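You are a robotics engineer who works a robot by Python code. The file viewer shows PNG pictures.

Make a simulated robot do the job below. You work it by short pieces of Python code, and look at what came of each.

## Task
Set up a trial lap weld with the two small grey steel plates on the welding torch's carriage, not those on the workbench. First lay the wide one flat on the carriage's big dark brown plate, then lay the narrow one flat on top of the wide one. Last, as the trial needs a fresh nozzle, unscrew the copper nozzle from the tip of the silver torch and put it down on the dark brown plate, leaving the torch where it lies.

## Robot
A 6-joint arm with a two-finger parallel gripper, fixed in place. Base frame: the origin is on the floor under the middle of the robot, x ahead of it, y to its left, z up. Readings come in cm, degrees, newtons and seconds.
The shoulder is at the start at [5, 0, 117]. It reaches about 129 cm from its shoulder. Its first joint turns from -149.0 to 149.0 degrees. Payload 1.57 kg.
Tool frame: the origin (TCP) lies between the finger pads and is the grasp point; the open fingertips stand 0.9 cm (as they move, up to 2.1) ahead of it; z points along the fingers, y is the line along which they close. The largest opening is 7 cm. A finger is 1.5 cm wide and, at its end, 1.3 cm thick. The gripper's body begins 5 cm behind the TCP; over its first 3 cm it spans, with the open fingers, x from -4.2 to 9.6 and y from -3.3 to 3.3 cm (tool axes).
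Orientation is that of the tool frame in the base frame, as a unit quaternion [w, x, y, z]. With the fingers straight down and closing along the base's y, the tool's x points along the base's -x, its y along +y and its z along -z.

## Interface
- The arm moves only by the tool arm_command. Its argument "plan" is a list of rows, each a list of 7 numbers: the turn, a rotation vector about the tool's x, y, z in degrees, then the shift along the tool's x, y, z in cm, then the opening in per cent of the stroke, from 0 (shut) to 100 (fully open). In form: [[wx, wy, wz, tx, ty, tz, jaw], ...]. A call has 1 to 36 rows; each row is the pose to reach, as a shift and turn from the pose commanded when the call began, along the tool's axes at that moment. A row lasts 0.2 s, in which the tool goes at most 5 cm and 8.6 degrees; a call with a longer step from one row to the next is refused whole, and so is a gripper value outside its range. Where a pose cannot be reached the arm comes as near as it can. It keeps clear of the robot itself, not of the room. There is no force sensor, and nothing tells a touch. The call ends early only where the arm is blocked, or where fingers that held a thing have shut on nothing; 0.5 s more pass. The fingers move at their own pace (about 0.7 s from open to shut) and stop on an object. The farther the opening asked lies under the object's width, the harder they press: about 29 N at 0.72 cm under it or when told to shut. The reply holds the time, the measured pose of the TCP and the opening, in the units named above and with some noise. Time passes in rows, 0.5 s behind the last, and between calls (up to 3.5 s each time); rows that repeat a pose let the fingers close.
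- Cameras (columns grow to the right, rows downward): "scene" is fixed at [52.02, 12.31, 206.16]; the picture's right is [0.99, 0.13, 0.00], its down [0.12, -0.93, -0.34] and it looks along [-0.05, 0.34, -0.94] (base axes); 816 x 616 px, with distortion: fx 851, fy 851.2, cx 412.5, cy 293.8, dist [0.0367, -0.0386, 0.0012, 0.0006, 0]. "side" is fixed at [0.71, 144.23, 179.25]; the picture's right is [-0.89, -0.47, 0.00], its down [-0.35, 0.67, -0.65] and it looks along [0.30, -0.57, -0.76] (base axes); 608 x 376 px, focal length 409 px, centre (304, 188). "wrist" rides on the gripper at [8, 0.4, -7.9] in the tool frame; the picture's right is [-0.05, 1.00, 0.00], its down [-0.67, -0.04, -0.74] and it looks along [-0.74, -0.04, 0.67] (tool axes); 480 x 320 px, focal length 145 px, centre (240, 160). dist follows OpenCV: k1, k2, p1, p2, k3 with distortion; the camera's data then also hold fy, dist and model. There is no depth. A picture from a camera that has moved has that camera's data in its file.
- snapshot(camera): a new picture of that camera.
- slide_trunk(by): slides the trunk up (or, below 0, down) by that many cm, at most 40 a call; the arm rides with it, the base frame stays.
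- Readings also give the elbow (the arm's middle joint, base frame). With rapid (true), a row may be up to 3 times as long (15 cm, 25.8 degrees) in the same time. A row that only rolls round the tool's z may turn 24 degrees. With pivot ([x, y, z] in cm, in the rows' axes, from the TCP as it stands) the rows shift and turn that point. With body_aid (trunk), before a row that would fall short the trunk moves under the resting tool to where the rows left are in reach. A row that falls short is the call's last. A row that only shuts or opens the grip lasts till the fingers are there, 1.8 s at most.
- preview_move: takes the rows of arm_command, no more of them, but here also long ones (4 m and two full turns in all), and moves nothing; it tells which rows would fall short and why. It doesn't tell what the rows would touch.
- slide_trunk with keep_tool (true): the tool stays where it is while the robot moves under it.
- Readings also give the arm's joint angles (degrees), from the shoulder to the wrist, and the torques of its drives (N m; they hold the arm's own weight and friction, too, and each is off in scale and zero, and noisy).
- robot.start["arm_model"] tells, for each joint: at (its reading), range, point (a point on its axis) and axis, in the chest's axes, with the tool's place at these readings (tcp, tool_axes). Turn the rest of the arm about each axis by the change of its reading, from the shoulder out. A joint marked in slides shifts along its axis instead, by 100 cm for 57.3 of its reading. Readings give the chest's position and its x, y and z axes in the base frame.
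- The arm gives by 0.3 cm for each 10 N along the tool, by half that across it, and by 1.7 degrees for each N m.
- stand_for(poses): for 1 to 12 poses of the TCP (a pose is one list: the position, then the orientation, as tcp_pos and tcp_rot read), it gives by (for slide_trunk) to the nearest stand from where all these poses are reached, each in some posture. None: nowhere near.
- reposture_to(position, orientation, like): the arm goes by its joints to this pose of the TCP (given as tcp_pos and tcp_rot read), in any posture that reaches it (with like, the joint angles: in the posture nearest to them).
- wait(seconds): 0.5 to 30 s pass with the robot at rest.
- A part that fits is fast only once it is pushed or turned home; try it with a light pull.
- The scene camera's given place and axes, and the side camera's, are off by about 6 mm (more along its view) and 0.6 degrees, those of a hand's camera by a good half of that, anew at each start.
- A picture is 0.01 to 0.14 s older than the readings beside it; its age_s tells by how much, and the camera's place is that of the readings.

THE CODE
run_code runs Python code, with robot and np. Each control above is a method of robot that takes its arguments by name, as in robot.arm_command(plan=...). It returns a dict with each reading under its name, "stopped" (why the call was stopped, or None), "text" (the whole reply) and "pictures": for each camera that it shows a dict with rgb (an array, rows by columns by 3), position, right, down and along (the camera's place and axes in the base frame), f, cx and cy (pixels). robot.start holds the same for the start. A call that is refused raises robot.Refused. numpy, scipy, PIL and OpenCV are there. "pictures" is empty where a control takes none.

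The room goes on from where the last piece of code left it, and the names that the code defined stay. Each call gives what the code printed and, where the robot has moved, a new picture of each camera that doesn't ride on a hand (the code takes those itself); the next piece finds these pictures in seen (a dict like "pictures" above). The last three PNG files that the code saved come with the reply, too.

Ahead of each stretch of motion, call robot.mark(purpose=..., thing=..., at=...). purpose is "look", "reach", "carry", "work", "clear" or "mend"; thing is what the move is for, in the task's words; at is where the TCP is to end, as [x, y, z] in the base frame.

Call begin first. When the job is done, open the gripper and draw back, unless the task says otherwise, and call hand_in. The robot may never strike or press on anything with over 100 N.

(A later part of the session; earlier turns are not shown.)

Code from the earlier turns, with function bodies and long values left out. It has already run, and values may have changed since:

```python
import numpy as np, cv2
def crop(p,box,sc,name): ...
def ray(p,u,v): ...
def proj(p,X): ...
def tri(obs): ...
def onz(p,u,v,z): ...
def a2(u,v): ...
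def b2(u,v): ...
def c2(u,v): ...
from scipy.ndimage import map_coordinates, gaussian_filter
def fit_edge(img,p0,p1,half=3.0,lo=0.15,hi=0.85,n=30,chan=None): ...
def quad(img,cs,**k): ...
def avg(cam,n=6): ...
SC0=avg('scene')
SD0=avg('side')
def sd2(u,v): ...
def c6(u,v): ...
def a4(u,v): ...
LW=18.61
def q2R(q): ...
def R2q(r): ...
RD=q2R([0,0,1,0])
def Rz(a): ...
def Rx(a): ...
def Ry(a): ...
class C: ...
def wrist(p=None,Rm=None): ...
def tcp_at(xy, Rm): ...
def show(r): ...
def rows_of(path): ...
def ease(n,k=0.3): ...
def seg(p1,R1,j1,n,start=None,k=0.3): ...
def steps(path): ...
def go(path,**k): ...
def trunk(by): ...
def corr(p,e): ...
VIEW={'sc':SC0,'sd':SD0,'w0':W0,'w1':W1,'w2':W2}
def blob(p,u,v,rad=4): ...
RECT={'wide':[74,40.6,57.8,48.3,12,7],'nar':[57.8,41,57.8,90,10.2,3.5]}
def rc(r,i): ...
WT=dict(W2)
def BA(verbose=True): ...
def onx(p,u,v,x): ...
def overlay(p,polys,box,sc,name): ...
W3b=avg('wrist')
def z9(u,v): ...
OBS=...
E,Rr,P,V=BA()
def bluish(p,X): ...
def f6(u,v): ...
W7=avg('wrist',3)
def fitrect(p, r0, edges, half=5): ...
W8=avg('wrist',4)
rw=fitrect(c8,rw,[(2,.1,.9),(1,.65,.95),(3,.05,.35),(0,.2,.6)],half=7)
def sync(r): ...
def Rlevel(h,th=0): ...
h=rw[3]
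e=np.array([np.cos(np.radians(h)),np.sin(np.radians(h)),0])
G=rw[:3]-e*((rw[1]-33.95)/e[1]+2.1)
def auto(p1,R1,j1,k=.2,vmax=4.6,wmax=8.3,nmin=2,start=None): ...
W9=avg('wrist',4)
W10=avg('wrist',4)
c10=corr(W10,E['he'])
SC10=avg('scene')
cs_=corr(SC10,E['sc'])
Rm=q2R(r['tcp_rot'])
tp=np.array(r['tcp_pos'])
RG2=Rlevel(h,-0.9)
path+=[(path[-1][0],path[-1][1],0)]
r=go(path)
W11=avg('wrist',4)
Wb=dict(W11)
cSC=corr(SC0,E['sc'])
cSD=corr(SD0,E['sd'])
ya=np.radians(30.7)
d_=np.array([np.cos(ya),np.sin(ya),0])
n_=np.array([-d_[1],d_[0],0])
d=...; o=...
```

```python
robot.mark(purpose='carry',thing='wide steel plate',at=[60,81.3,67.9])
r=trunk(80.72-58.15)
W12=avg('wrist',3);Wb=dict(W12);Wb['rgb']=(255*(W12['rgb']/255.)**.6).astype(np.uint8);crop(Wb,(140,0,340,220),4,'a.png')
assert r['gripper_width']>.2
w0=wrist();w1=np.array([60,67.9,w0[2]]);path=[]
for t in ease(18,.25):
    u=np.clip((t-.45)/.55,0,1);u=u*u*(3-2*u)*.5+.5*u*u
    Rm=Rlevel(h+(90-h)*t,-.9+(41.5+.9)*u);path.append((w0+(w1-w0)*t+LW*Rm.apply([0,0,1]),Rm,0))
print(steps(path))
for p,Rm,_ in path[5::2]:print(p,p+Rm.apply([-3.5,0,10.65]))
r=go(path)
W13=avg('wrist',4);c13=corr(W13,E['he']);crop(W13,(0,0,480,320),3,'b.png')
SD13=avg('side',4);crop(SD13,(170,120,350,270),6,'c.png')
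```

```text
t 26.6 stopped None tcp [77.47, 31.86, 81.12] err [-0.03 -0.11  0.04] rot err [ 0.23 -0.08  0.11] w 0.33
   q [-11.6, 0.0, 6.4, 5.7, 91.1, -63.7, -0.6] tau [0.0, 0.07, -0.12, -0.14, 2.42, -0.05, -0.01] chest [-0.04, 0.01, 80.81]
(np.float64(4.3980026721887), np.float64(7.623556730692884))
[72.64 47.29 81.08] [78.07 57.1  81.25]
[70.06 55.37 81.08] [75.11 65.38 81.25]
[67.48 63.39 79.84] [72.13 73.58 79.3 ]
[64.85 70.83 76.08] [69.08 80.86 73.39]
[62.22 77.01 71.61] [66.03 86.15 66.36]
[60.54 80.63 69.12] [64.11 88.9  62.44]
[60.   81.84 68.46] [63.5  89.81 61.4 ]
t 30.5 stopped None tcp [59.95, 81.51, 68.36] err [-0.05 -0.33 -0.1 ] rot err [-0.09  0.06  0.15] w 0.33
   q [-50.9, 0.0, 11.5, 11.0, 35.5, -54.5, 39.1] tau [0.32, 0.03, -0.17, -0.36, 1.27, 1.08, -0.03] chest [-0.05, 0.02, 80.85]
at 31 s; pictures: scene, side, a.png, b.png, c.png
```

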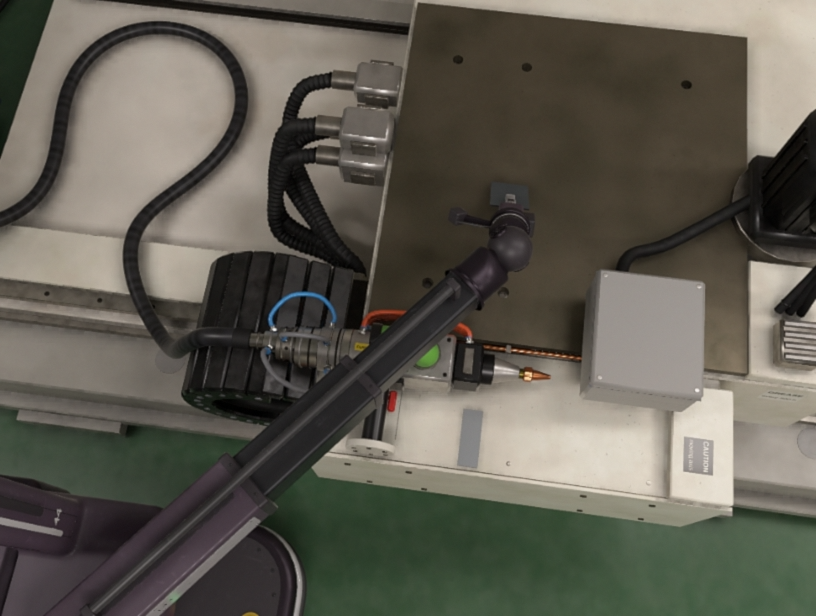

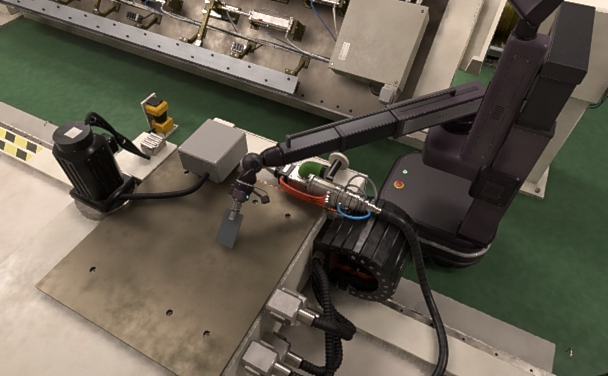

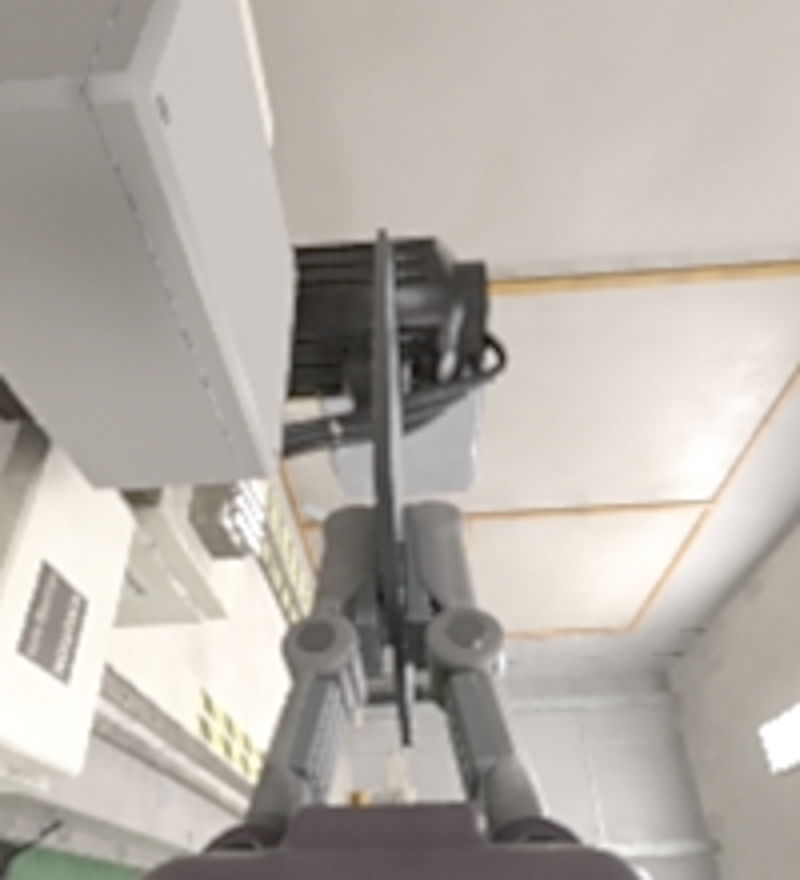

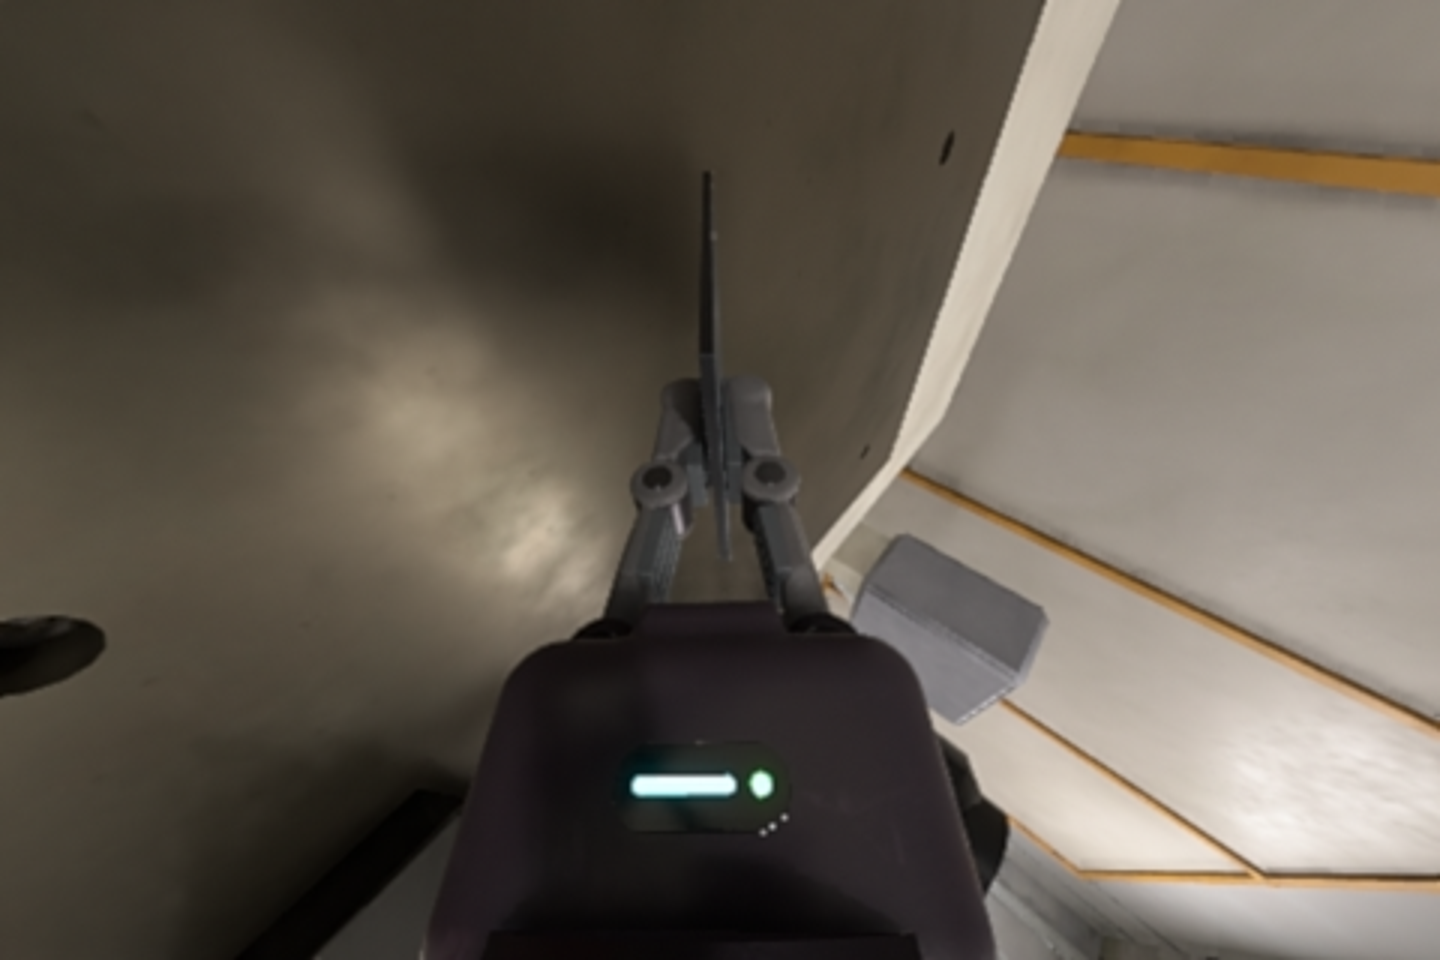

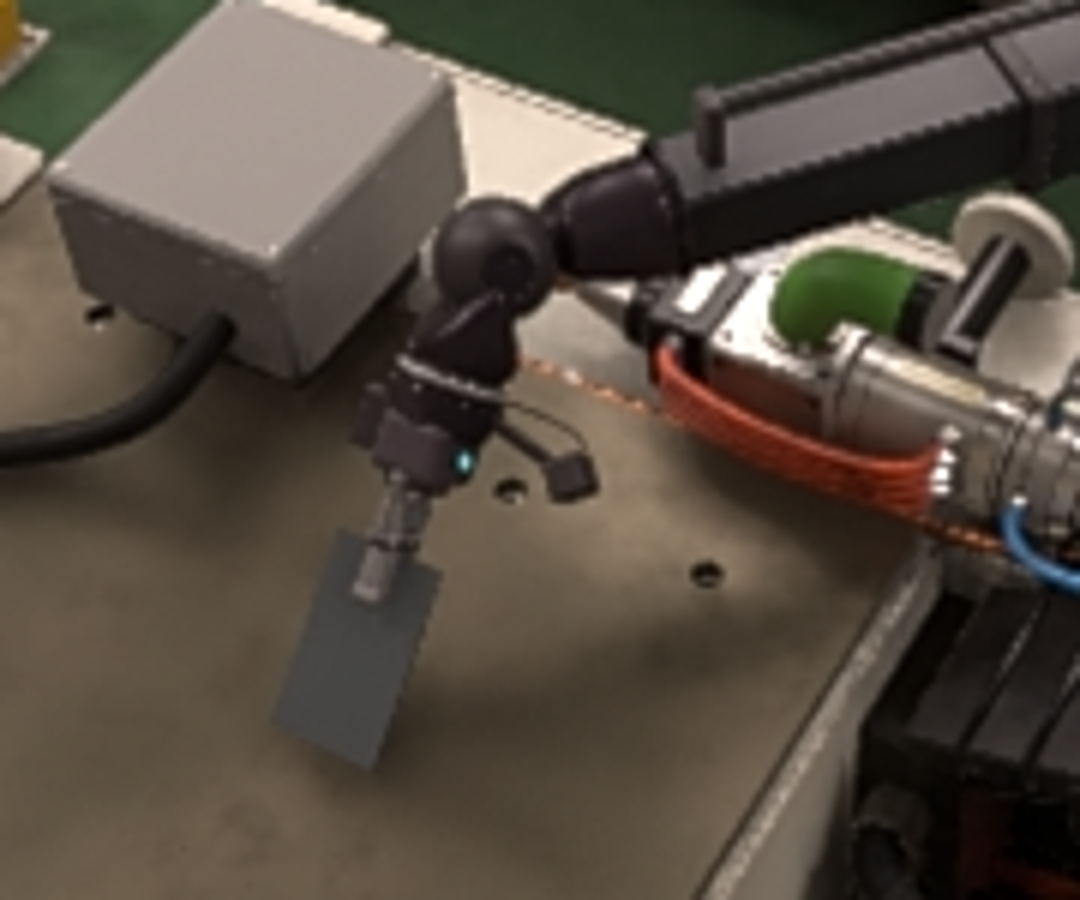

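```python
VIEW.update(w9=W9,w10=W10,w13=W13,w8=W8)
RECT['wide3L']=list(rw)
q=quad(SC10['rgb'],[proj(cs_,rc(rw,i)) for i in range(4)],half=2.5,chan=[1.5,0,-1])
for i in range(4):OBS.append(('sc',('wide3L',i),*q[i],.5))
for i,(u,v) in[(0,(405,283)),(1,(579,518)),(2,(321,757))]:OBS.append(('w9',('wide3L',i),u/5-.4,v/5-.4,.5))
for i,(u,v) in[(0,(624,681)),(2,(422,150)),(3,(845,275))]:OBS.append(('w8',('wide3L',i),*f6(u,v),.5))
OBS.append(('w10',('wide3L',3),205+388/10-.45,35+452/10-.45,.6))
OBS+=[('w13','h4',947/3-.33,148/3-.33,.5),('w13','h3',865/3-.33,452/3-.33,.5)]
E,Rr,P,V=BA()
wt=corr(WT,E['he'])
for nm,q in [('open L',(130+350/6-.42,110+163/6-.42)),('half L',(190+190/9-.44,105+207/9-.44)),('shut',(682/3-.33,379/3-.33))]:print(nm,onx(wt,*q,.75))
print(onx(wt,708/3-.33,354/3-.33,3.5),onx(wt,706/3-.33,172/3-.33,3.5),onx(wt,726/3-.33,560/3-.33,-3.5))
Rm=q2R(r['tcp_rot']);tp=np.array(r['tcp_pos'])
overlay(corr(SD13,E['sd']),[[tp+Rm.apply(v) for v in([3.5,.15,10.5],[-3.5,.15,10.5],[-3.5,.15,-1.45],[3.5,.15,-1.45])],[P['h1']],[P['h2']]],(200,180,300,260),10,'c.png')
overlay(V['w13'],[[P['h1']+.95*np.array([np.cos(a),np.sin(a),0]) for a in np.linspace(0,6.28,20)]],(0,180,100,260),6,'a.png')
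```

```text
rms 0.720323372639533 F [ 0.8   4.73 -3.05  3.03 -1.89]
he [ 0.2   0.28 -0.26 -0.74  0.07  0.27] [0.03 0.06 0.08 0.13 0.11 0.11]
sc [-0.15  0.07  0.24  0.11 -0.06  0.01] [0.5  0.48 0.34 0.18 0.19 0.12]
sd [ 0.32 -0.03  0.41  0.27  0.14 -0.01] [0.51 0.52 0.53 0.18 0.19 0.19]
wide [74.02 40.71 58.81 48.1  11.87  7.  ] [0.06 0.06 0.07 0.17 0.04 0.03]
nar [57.94 40.76 58.79 90.04 10.09  3.52] [0.07 0.07 0.08 0.25 0.05 0.04]
wide2L [79.75 41.01 58.81 48.25 11.86  7.01] [0.07 0.07 0.07 0.24 0.04 0.03]
wide3L [78.49 36.27 58.81 75.5  11.87  7.01] [0.06 0.06 0.07 0.21 0.04 0.03]
h1 [60.88 67.82 60.48] [0.09 0.13 0.12]
h2 [47.08 67.75 60.49] [0.11 0.14 0.13]
h3 [ 92.78 116.37  60.48] [0.2  0.23 0.13]
h4 [ 60.94 116.36  60.47] [0.15 0.24 0.13]
h5 [ 47.05 116.36  60.5 ] [0.17 0.25 0.13]
tip [70.34 52.4  62.82] [0.08 0.13 0.13]
s1 [62.51 47.09 58.29] [0.1  0.15 0.19]
s2 [69.12 43.98 58.31] [0.06 0.15 0.24]
s3 [68.09 47.76 58.33] [0.06 0.18 0.21]
  out ('w3', ('wide2L', 0)) [0.36 2.92]
  out ('sc', ('wide3L', 2)) [-1.16  3.45]
  out ('sc', ('wide3L', 3)) [ 2.78 -2.89]
open L [ 0.75 -4.02  0.76]
half L [ 0.75 -2.32  1.84]
shut [ 0.75 -0.93  1.95]
[ 3.5   0.06 -1.17] [ 3.5  -0.18 10.83] [-3.5   0.08 -1.43]
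at 31 s; pictures: c.png, a.png
```

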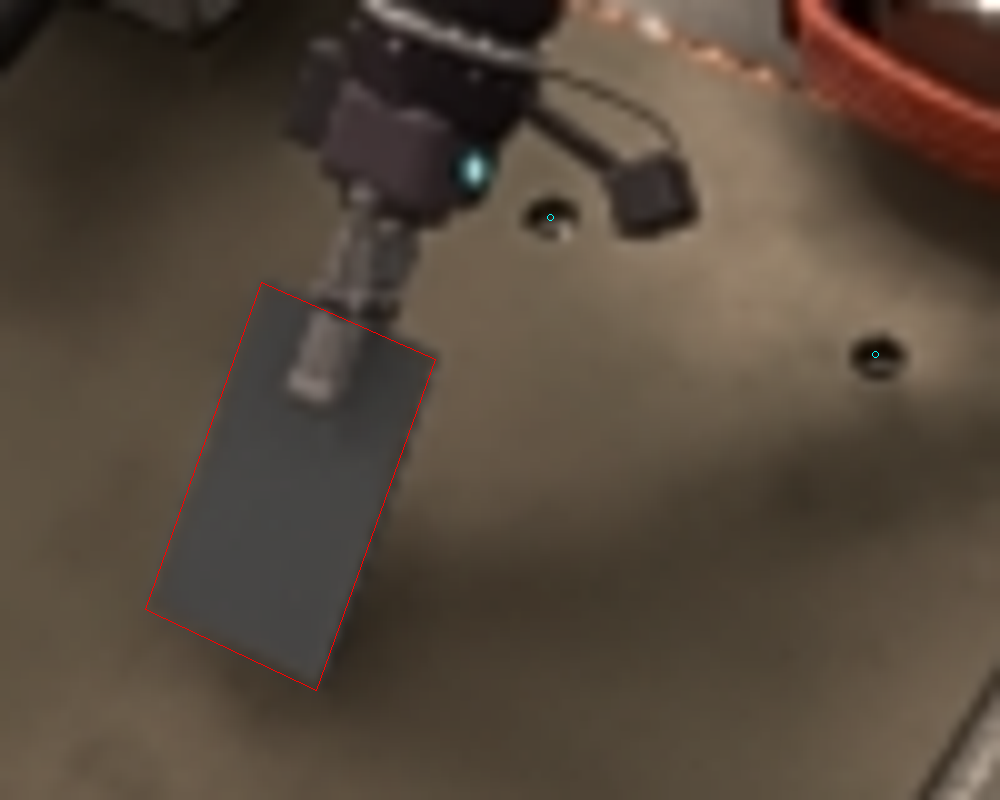

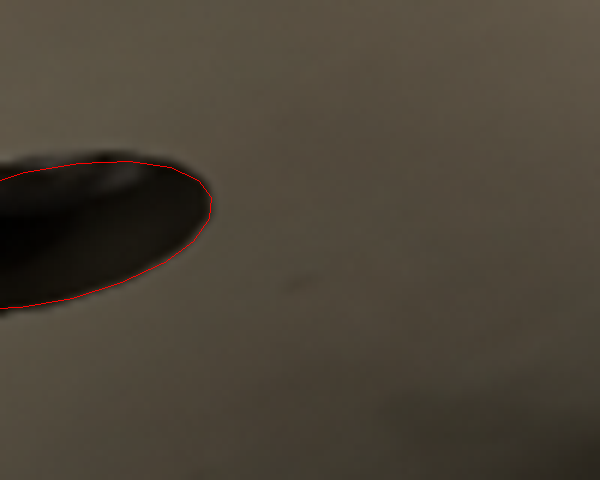

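```python
def atip(w):return 2.0-(3.08-np.sqrt(3.08**2-((w-2)/2)**2))
zw=wrist()[2];ZB=60.48;print(zw)
th1=43.3;yw=wrist()[1]+.45
def pose_w(x,y,Rm,j):return (np.array([x,y,zw])+LW*Rm.apply([0,0,1]),Rm,j)
path=[pose_w(60,yw-.2,Rlevel(90,42.5),0),pose_w(60,yw,Rlevel(90,th1),0),pose_w(60,yw,Rlevel(90,th1),20)]
Fy=yw+29.3*np.cos(np.radians(th1))-.3*np.sin(np.radians(th1))
for t in ease(13,.3):
    th=th1+(69-th1)*(1-(1-t)**1.3);wd=1.4+(3.3-1.4)*min(1,t*1.8);d=3.3*(1-t);c,s_=np.cos(np.radians(th)),np.sin(np.radians(th))
    L=LW+atip(wd)-d;Nz=zw-L*s_-wd/2*c;phi=np.arcsin((Nz-ZB)/12);Ny=Fy-12*np.cos(phi);y=Ny-L*c+wd/2*s_
    al=np.radians(th)-phi
    print(f'th {th:.1f} w {wd:.1f} d {d:.1f} phi {np.degrees(phi):.1f} Nz {Nz-ZB:.2f} y {y:.2f} low {zw-(LW+atip(wd))*s_-(wd/2+1.3)*c-ZB:.2f} upper gap {wd*np.cos(al)-d*np.sin(al)-.3:.2f}')
    path.append(pose_w(60,y,Rlevel(90,th),wd/7*100))
for dy in(.3,.7,1.0):path.append(pose_w(60,y-dy,Rlevel(90,th),wd/7*100))
print(steps(path),robot.preview_move(plan=rows_of(path))['text'],path[-1][0])
```

```text
80.78981388976393
th 43.8 w 1.4 d 3.3 phi 40.5 Nz 7.79 y 68.32 low 4.60 upper gap 0.96
th 45.2 w 1.6 d 3.1 phi 37.7 Nz 7.35 y 68.21 low 4.22 upper gap 0.88
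th 47.5 w 1.8 d 2.9 phi 33.5 Nz 6.63 y 68.15 low 3.63 upper gap 0.79
th 50.6 w 2.2 d 2.6 phi 28.2 Nz 5.68 y 68.27 low 2.88 upper gap 0.74
th 53.9 w 2.5 d 2.2 phi 23.0 Nz 4.69 y 68.60 low 2.15 upper gap 0.76
th 57.0 w 2.9 d 1.8 phi 18.4 Nz 3.79 y 69.11 low 1.54 upper gap 0.84
th 60.0 w 3.3 d 1.5 phi 14.3 Nz 2.96 y 69.74 low 1.04 upper gap 0.95
th 62.8 w 3.3 d 1.1 phi 10.9 Nz 2.27 y 70.27 low 0.69 upper gap 0.87
th 65.3 w 3.3 d 0.7 phi 7.8 Nz 1.64 y 70.81 low 0.42 upper gap 0.85
th 67.2 w 3.3 d 0.4 phi 5.3 Nz 1.12 y 71.26 low 0.23 upper gap 0.88
th 68.4 w 3.3 d 0.2 phi 3.7 Nz 0.78 y 71.53 low 0.13 upper gap 0.94
th 68.9 w 3.3 d 0.0 phi 2.8 Nz 0.60 y 71.64 low 0.08 upper gap 1.00
th 69.0 w 3.3 d 0.0 phi 2.6 Nz 0.54 y 71.66 low 0.08 upper gap 1.02
(np.float64(0.927243743795223), np.float64(3.3248558973786455)) every row is in reach [60.   77.33 63.42]
at 31 s; pictures: scene, side
```

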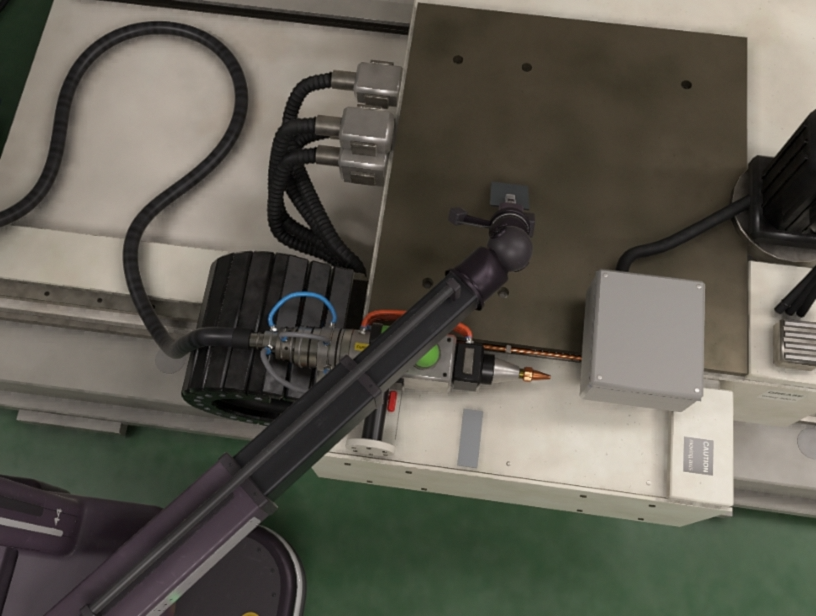

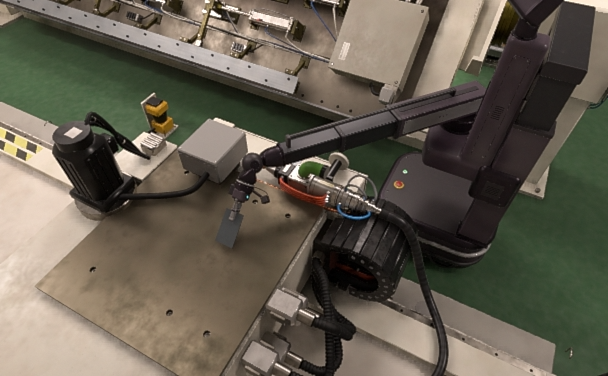

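```python
robot.mark(purpose='carry',thing='wide steel plate',at=[60,77.3,63.4])
r=go(path)
W14=avg('wrist',4);c14=corr(W14,E['he']);crop(W14,(0,0,480,320),3,'a.png')
SD14=avg('side',4);crop(SD14,(170,120,350,270),6,'c.png')
```

```text
t 34.8 stopped None tcp [60.02, 77.14, 63.55] err [ 0.02 -0.19  0.13] rot err [-0.02 -0.23 -0.04] w 3.31
   q [-52.0, 0.0, 12.1, 11.6, 13.2, -73.4, 50.0] tau [-0.14, 0.03, 0.34, -0.09, 0.45, 0.43, -0.03] chest [0.0, -0.09, 80.79]
at 35 s; pictures: scene, side, a.png, c.png
```

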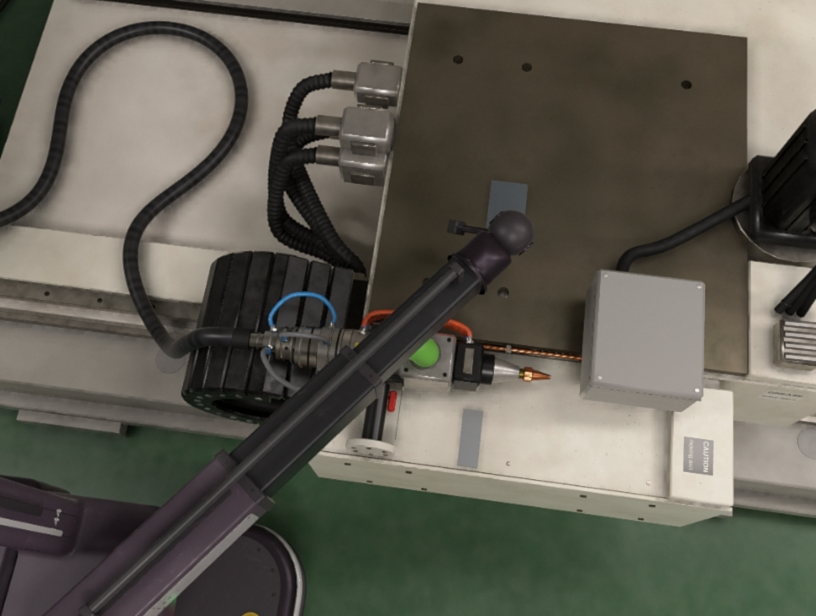

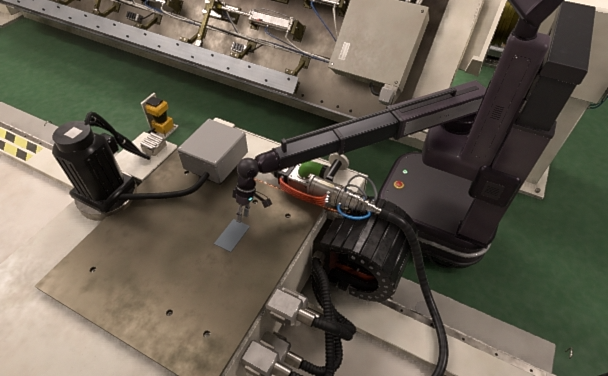

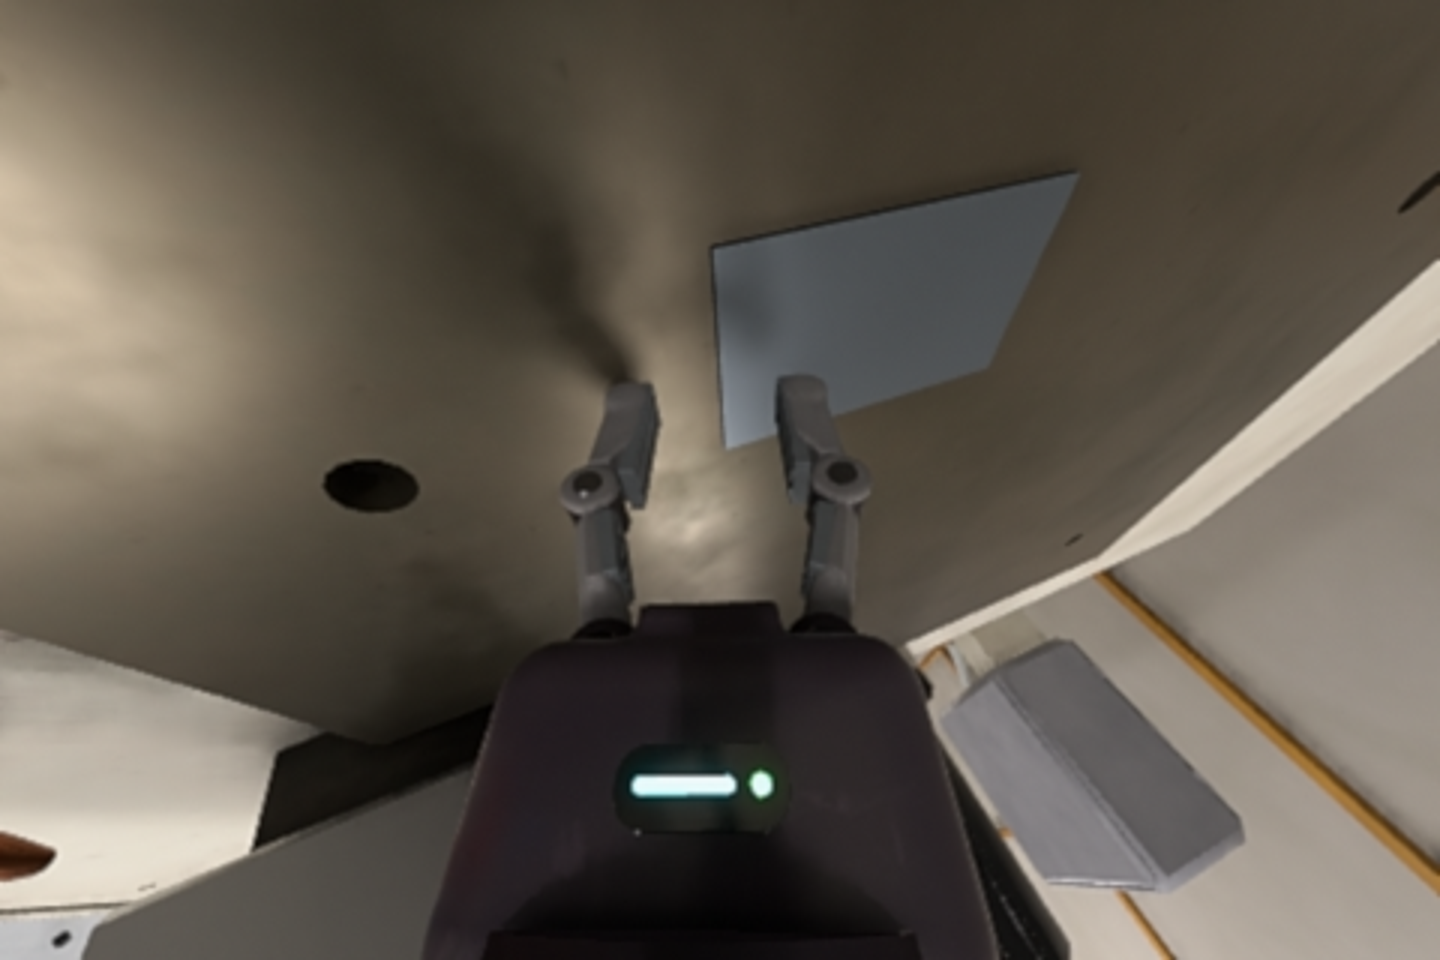

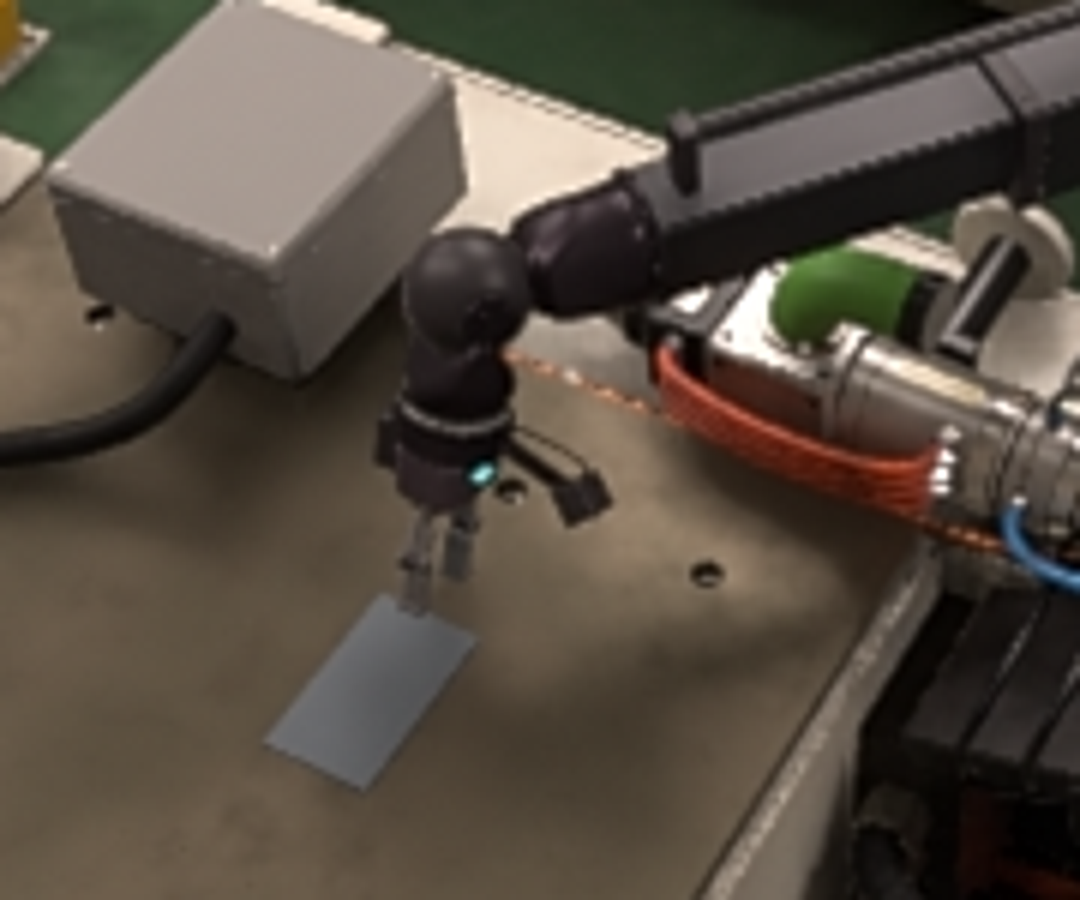

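```python
X=np.array([onz(c14,u/3-.33,v/3-.33,60.78) for u,v in[(1079,173),(989,366),(727,449),(713,248)]]);print(X,np.linalg.norm(X-np.roll(X,-1,0),axis=1),X.mean(0))
robot.mark(purpose='clear',thing='wide steel plate',at=[60,77.3,72.9])
r=trunk(9.5)
RN=Rz(90)*RD
robot.mark(purpose='reach',thing='narrow steel plate',at=[57.95,40.8,60.1])
r=go(auto(tcp_at([58.05,40.92],RN),RN,66))
W15=avg('wrist',4);c15=corr(W15,E['he'])
overlay(c15,[[rc(Rr['nar'],i) for i in range(4)],[P['tip']]],(0,0,480,320),3,'a.png')
```

```text
[[56.29 90.18 60.78]
 [63.13 90.29 60.78]
 [63.13 78.41 60.78]
 [56.18 78.38 60.78]] [ 6.85 11.88  6.96 11.81] [59.68 84.32 60.78]
t 36.5 stopped None tcp [59.99, 77.14, 72.98] err [-0.01 -0.19  0.06] rot err [-0.02 -0.25  0.07] w 3.31
   q [-52.1, 0.0, 12.1, 11.6, 13.2, -73.5, 50.1] tau [-0.02, 0.01, -0.04, -0.05, 0.47, 0.5, -0.01] chest [-0.11, -0.02, 90.22]
t 39.7 stopped None tcp [57.89, 40.76, 71.69] err [-0.16 -0.16  0.01] rot err [ 0.16 -0.16 -0.16] w 4.44
   q [-37.5, 0.0, 5.6, 5.1, 0.1, -89.8, -52.4] tau [-0.38, 0.07, -0.07, -0.24, -0.13, -0.09, 0.04] chest [-0.1, -0.02, 90.23]
at 40 s; pictures: scene, side, a.png
```

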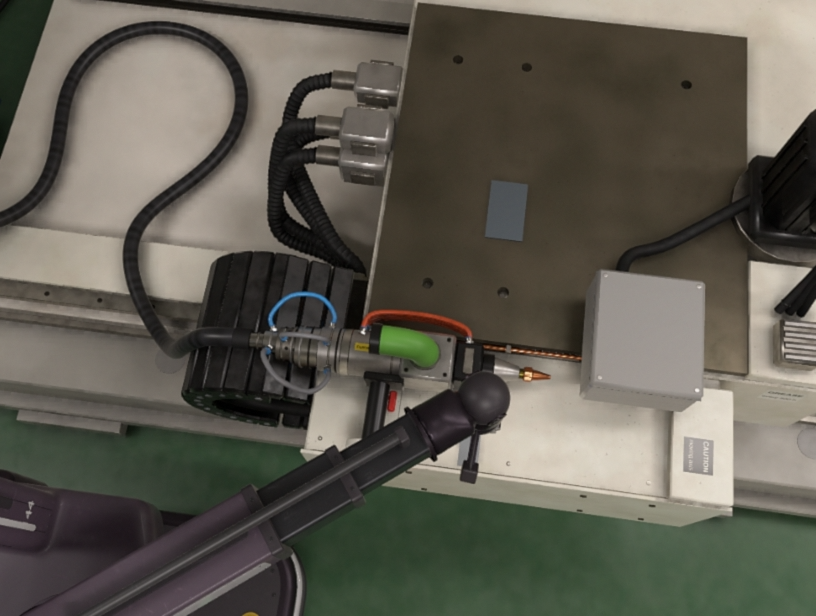

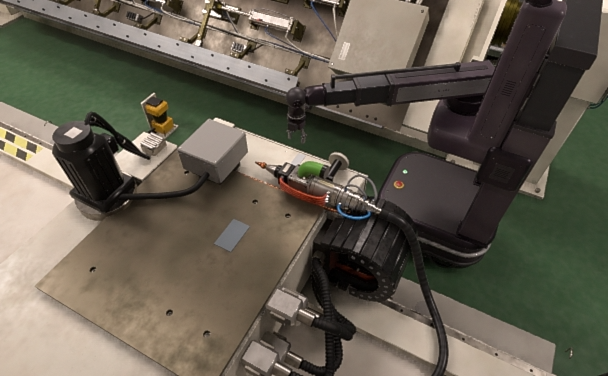

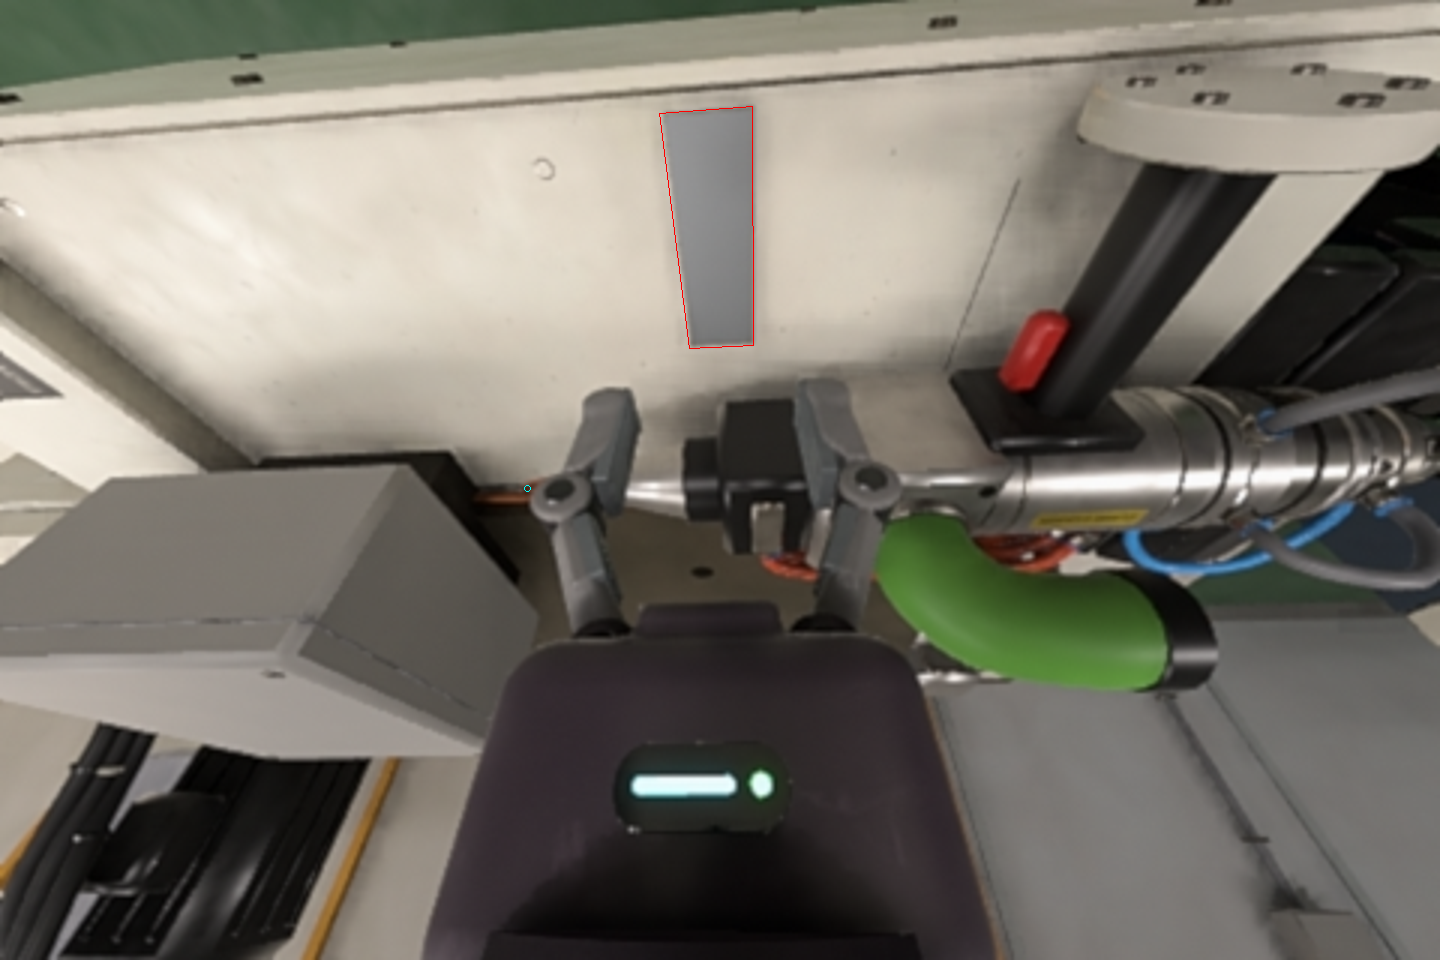

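```python
robot.mark(purpose='reach',thing='narrow steel plate',at=[57.95,40.8,60.15])
r=trunk(60.15-71.65)
W16=avg('wrist',6);c16=corr(W16,E['he'])
overlay(c16,[[rc(Rr['nar'],i) for i in range(4)],[P['tip']]],(0,0,480,320),3,'a.png')
crop(W16,(180,90,300,190),9,'b.png')
```

```text
t 41.3 stopped None tcp [57.96, 40.67, 60.1] err [-0.09 -0.25 -0.08] rot err [ 0.16 -0.16 -0.16] w 4.44
   q [-37.5, 0.0, 5.6, 5.1, 0.1, -89.8, -52.3] tau [-0.09, 0.04, -0.2, -0.09, -0.04, -0.02, 0.0] chest [0.02, -0.03, 78.65]
at 41 s; pictures: scene, side, a.png, b.png
```

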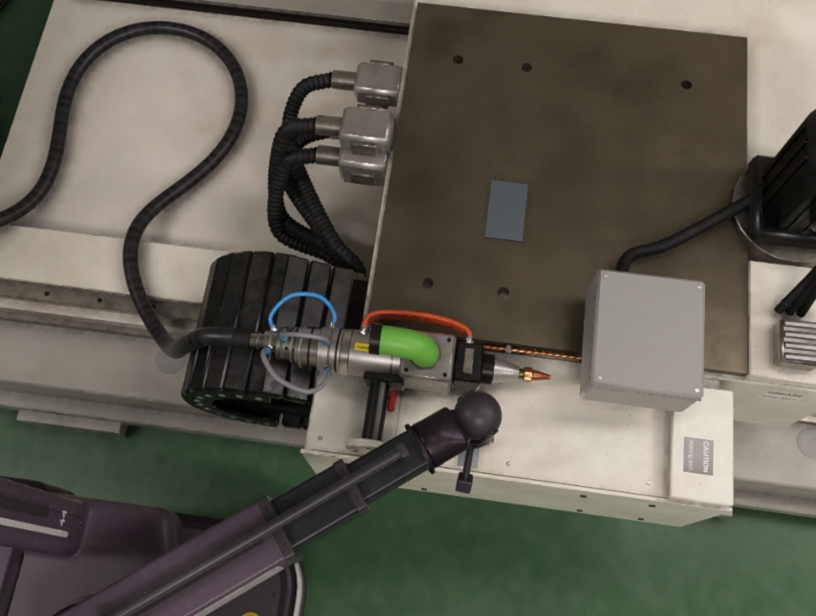

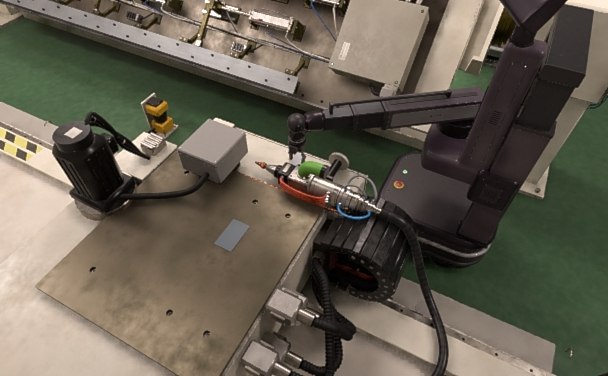

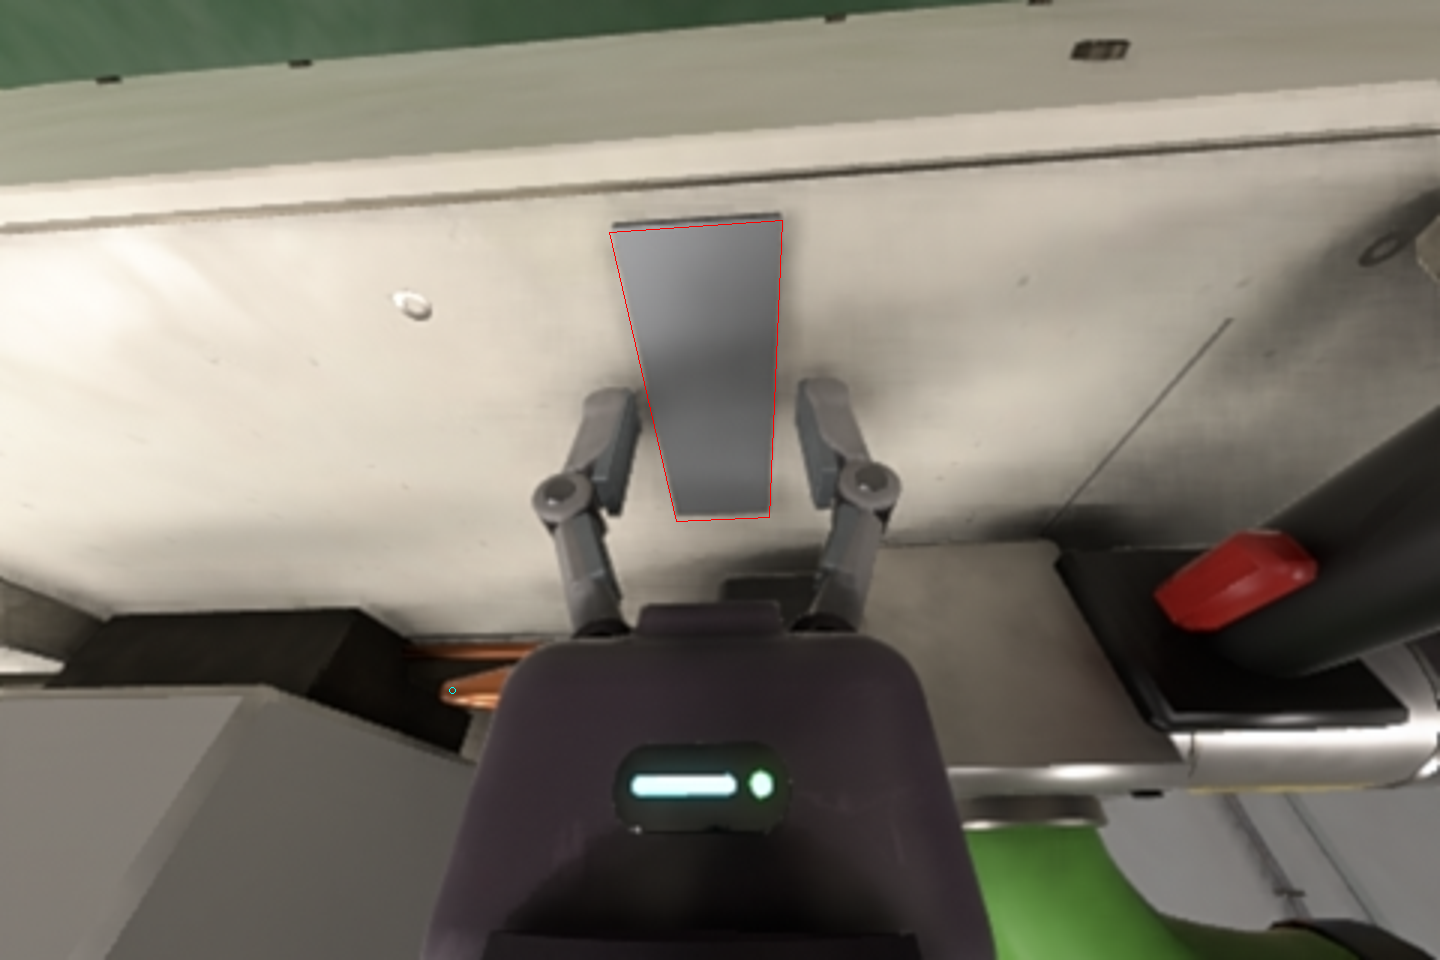

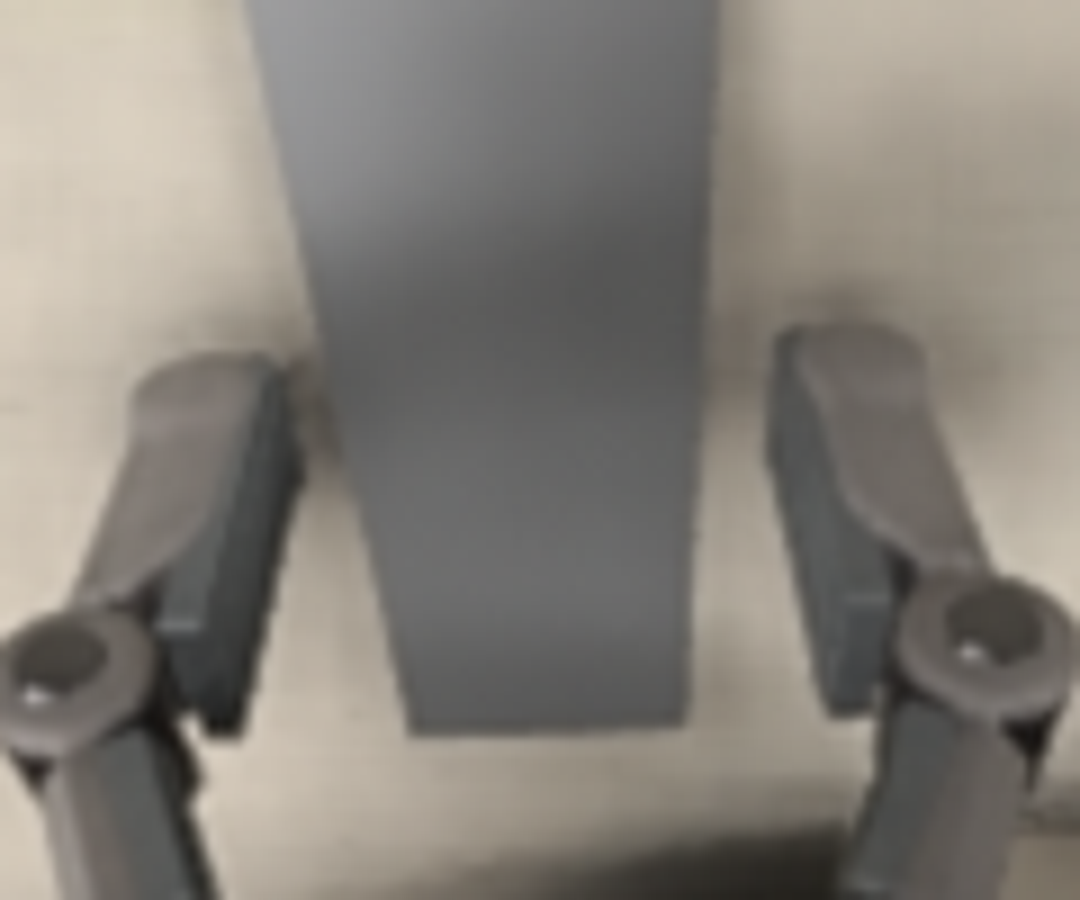

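```python
robot.mark(purpose='reach',thing='narrow steel plate',at=[58.05,40.75,60.15])
p1=C.p+[.1,0,0]
r=go([(p1,C.R,56),(p1,C.R,36)])
W17=avg('wrist',4);crop(W17,(170,60,310,190),7,'b.png')
```

```text
t 42.1 stopped None tcp [58.04, 40.67, 60.32] err [-0.11 -0.25  0.14] rot err [ 0.08 -0.24 -0.16] w 2.5
   q [-37.4, 0.0, 5.6, 5.1, 0.1, -89.8, -52.4] tau [-0.21, 0.03, -0.64, -0.79, -0.17, -0.21, 0.01] chest [-0.19, -0.02, 78.78]
at 42 s; pictures: scene, side, b.png
```

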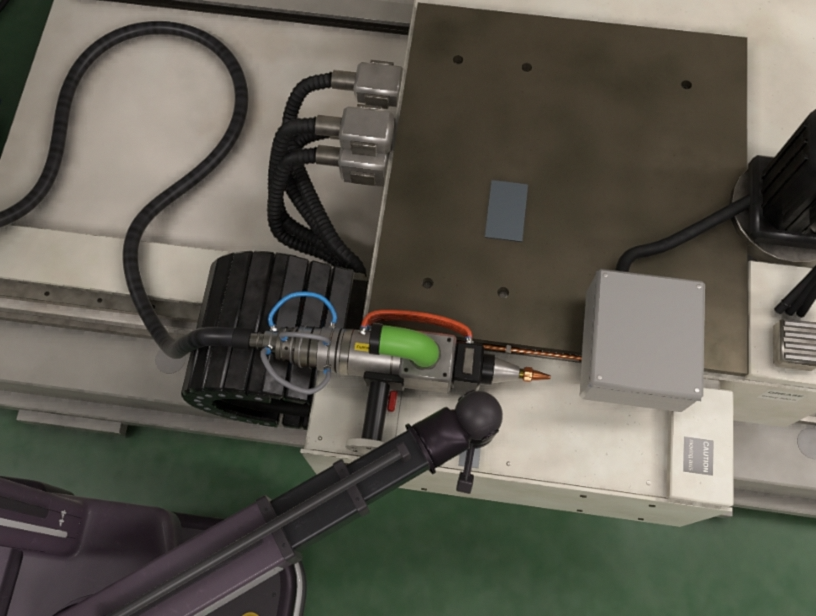

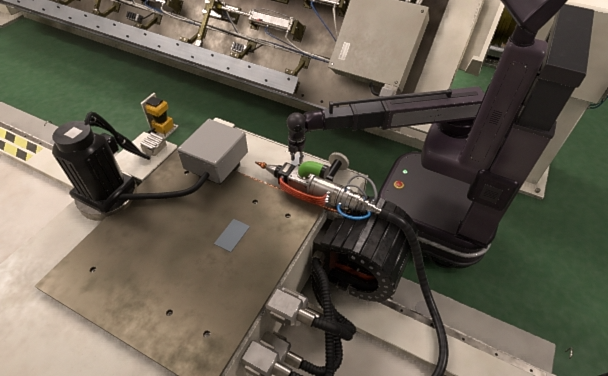

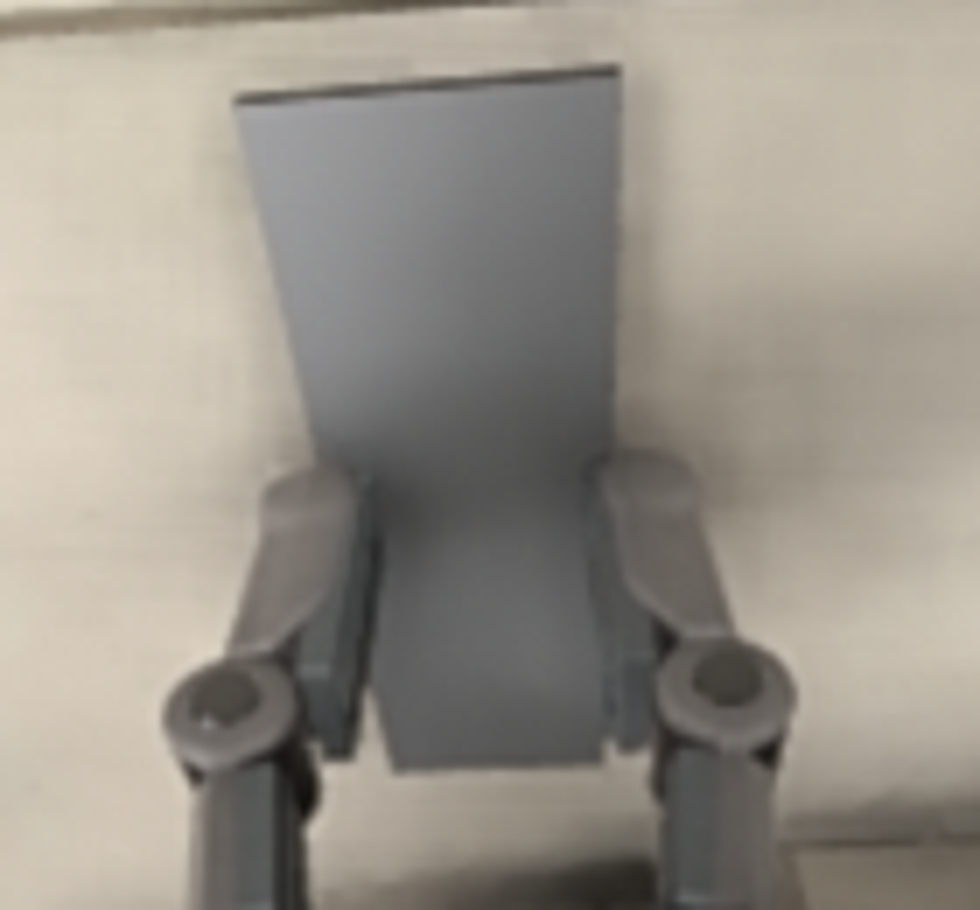

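```python
W17=avg('wrist',10)
def prof(p,A,B,half=6):
    a,b=proj(p,A),proj(p,B);d=(b-a)/np.linalg.norm(b-a);n=np.array([-d[1],d[0]]);ss=np.arange(-half,half+.01,.5)
    g=p['rgb'].astype(float).mean(2);o=np.mean([map_coordinates(g,((a+(b-a)*t)[None]+ss[:,None]*n).T[::-1],order=3) for t in np.linspace(.15,.85,40)],0)
    M=(A+B)/2;print('px per cm thickness',(proj(p,M-[0,0,.3])-proj(p,M))@n/.3);print(o.round(0))
c17=corr(W17,E['he'])
prof(c17,onz(c17,170+236/7-.43,60+101/7-.43,58.7),onz(c17,170+620/7-.43,60+70/7-.43,58.7))
c3=corr(W3b,E['he']);prof(c3,onz(c3,*z9(300,200),58.7),onz(c3,*z9(700,180),58.7))
c7=corr(W7,E['he']);prof(c7,onz(c7,*f6(700,241),58.7),onz(c7,*f6(870,293),58.7))
Wb=dict(W16);Wb['rgb']=np.clip((W16['rgb'].astype(float)-40)*1.6,0,255).astype(np.uint8);crop(Wb,(188,120,222,150),28,'a.png');crop(Wb,(258,118,292,148),28,'b.png')
```

```text
px per cm thickness -5.565573492680177
[176. 175. 174. 173. 172. 171. 172. 174. 174. 164. 135. 102.  87. 100. 124. 140. 144. 142. 140. 139. 139. 139. 139. 139. 138.]
px per cm thickness -6.1664807939536805
[162. 156. 150. 144. 139. 136. 133. 133. 127. 110.  84.  68.  76. 106. 138. 156. 159. 157. 156. 156. 156. 157. 157. 158. 158.]
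px per cm thickness -3.9279452278465374
[139. 139. 138. 138. 138. 138. 138. 140. 142. 140. 124.  95.  68.  57.  62.  71.  76.  76.  75.  75.  75.  75.  75.  75.  75.]
at 42 s; pictures: a.png, b.png
```

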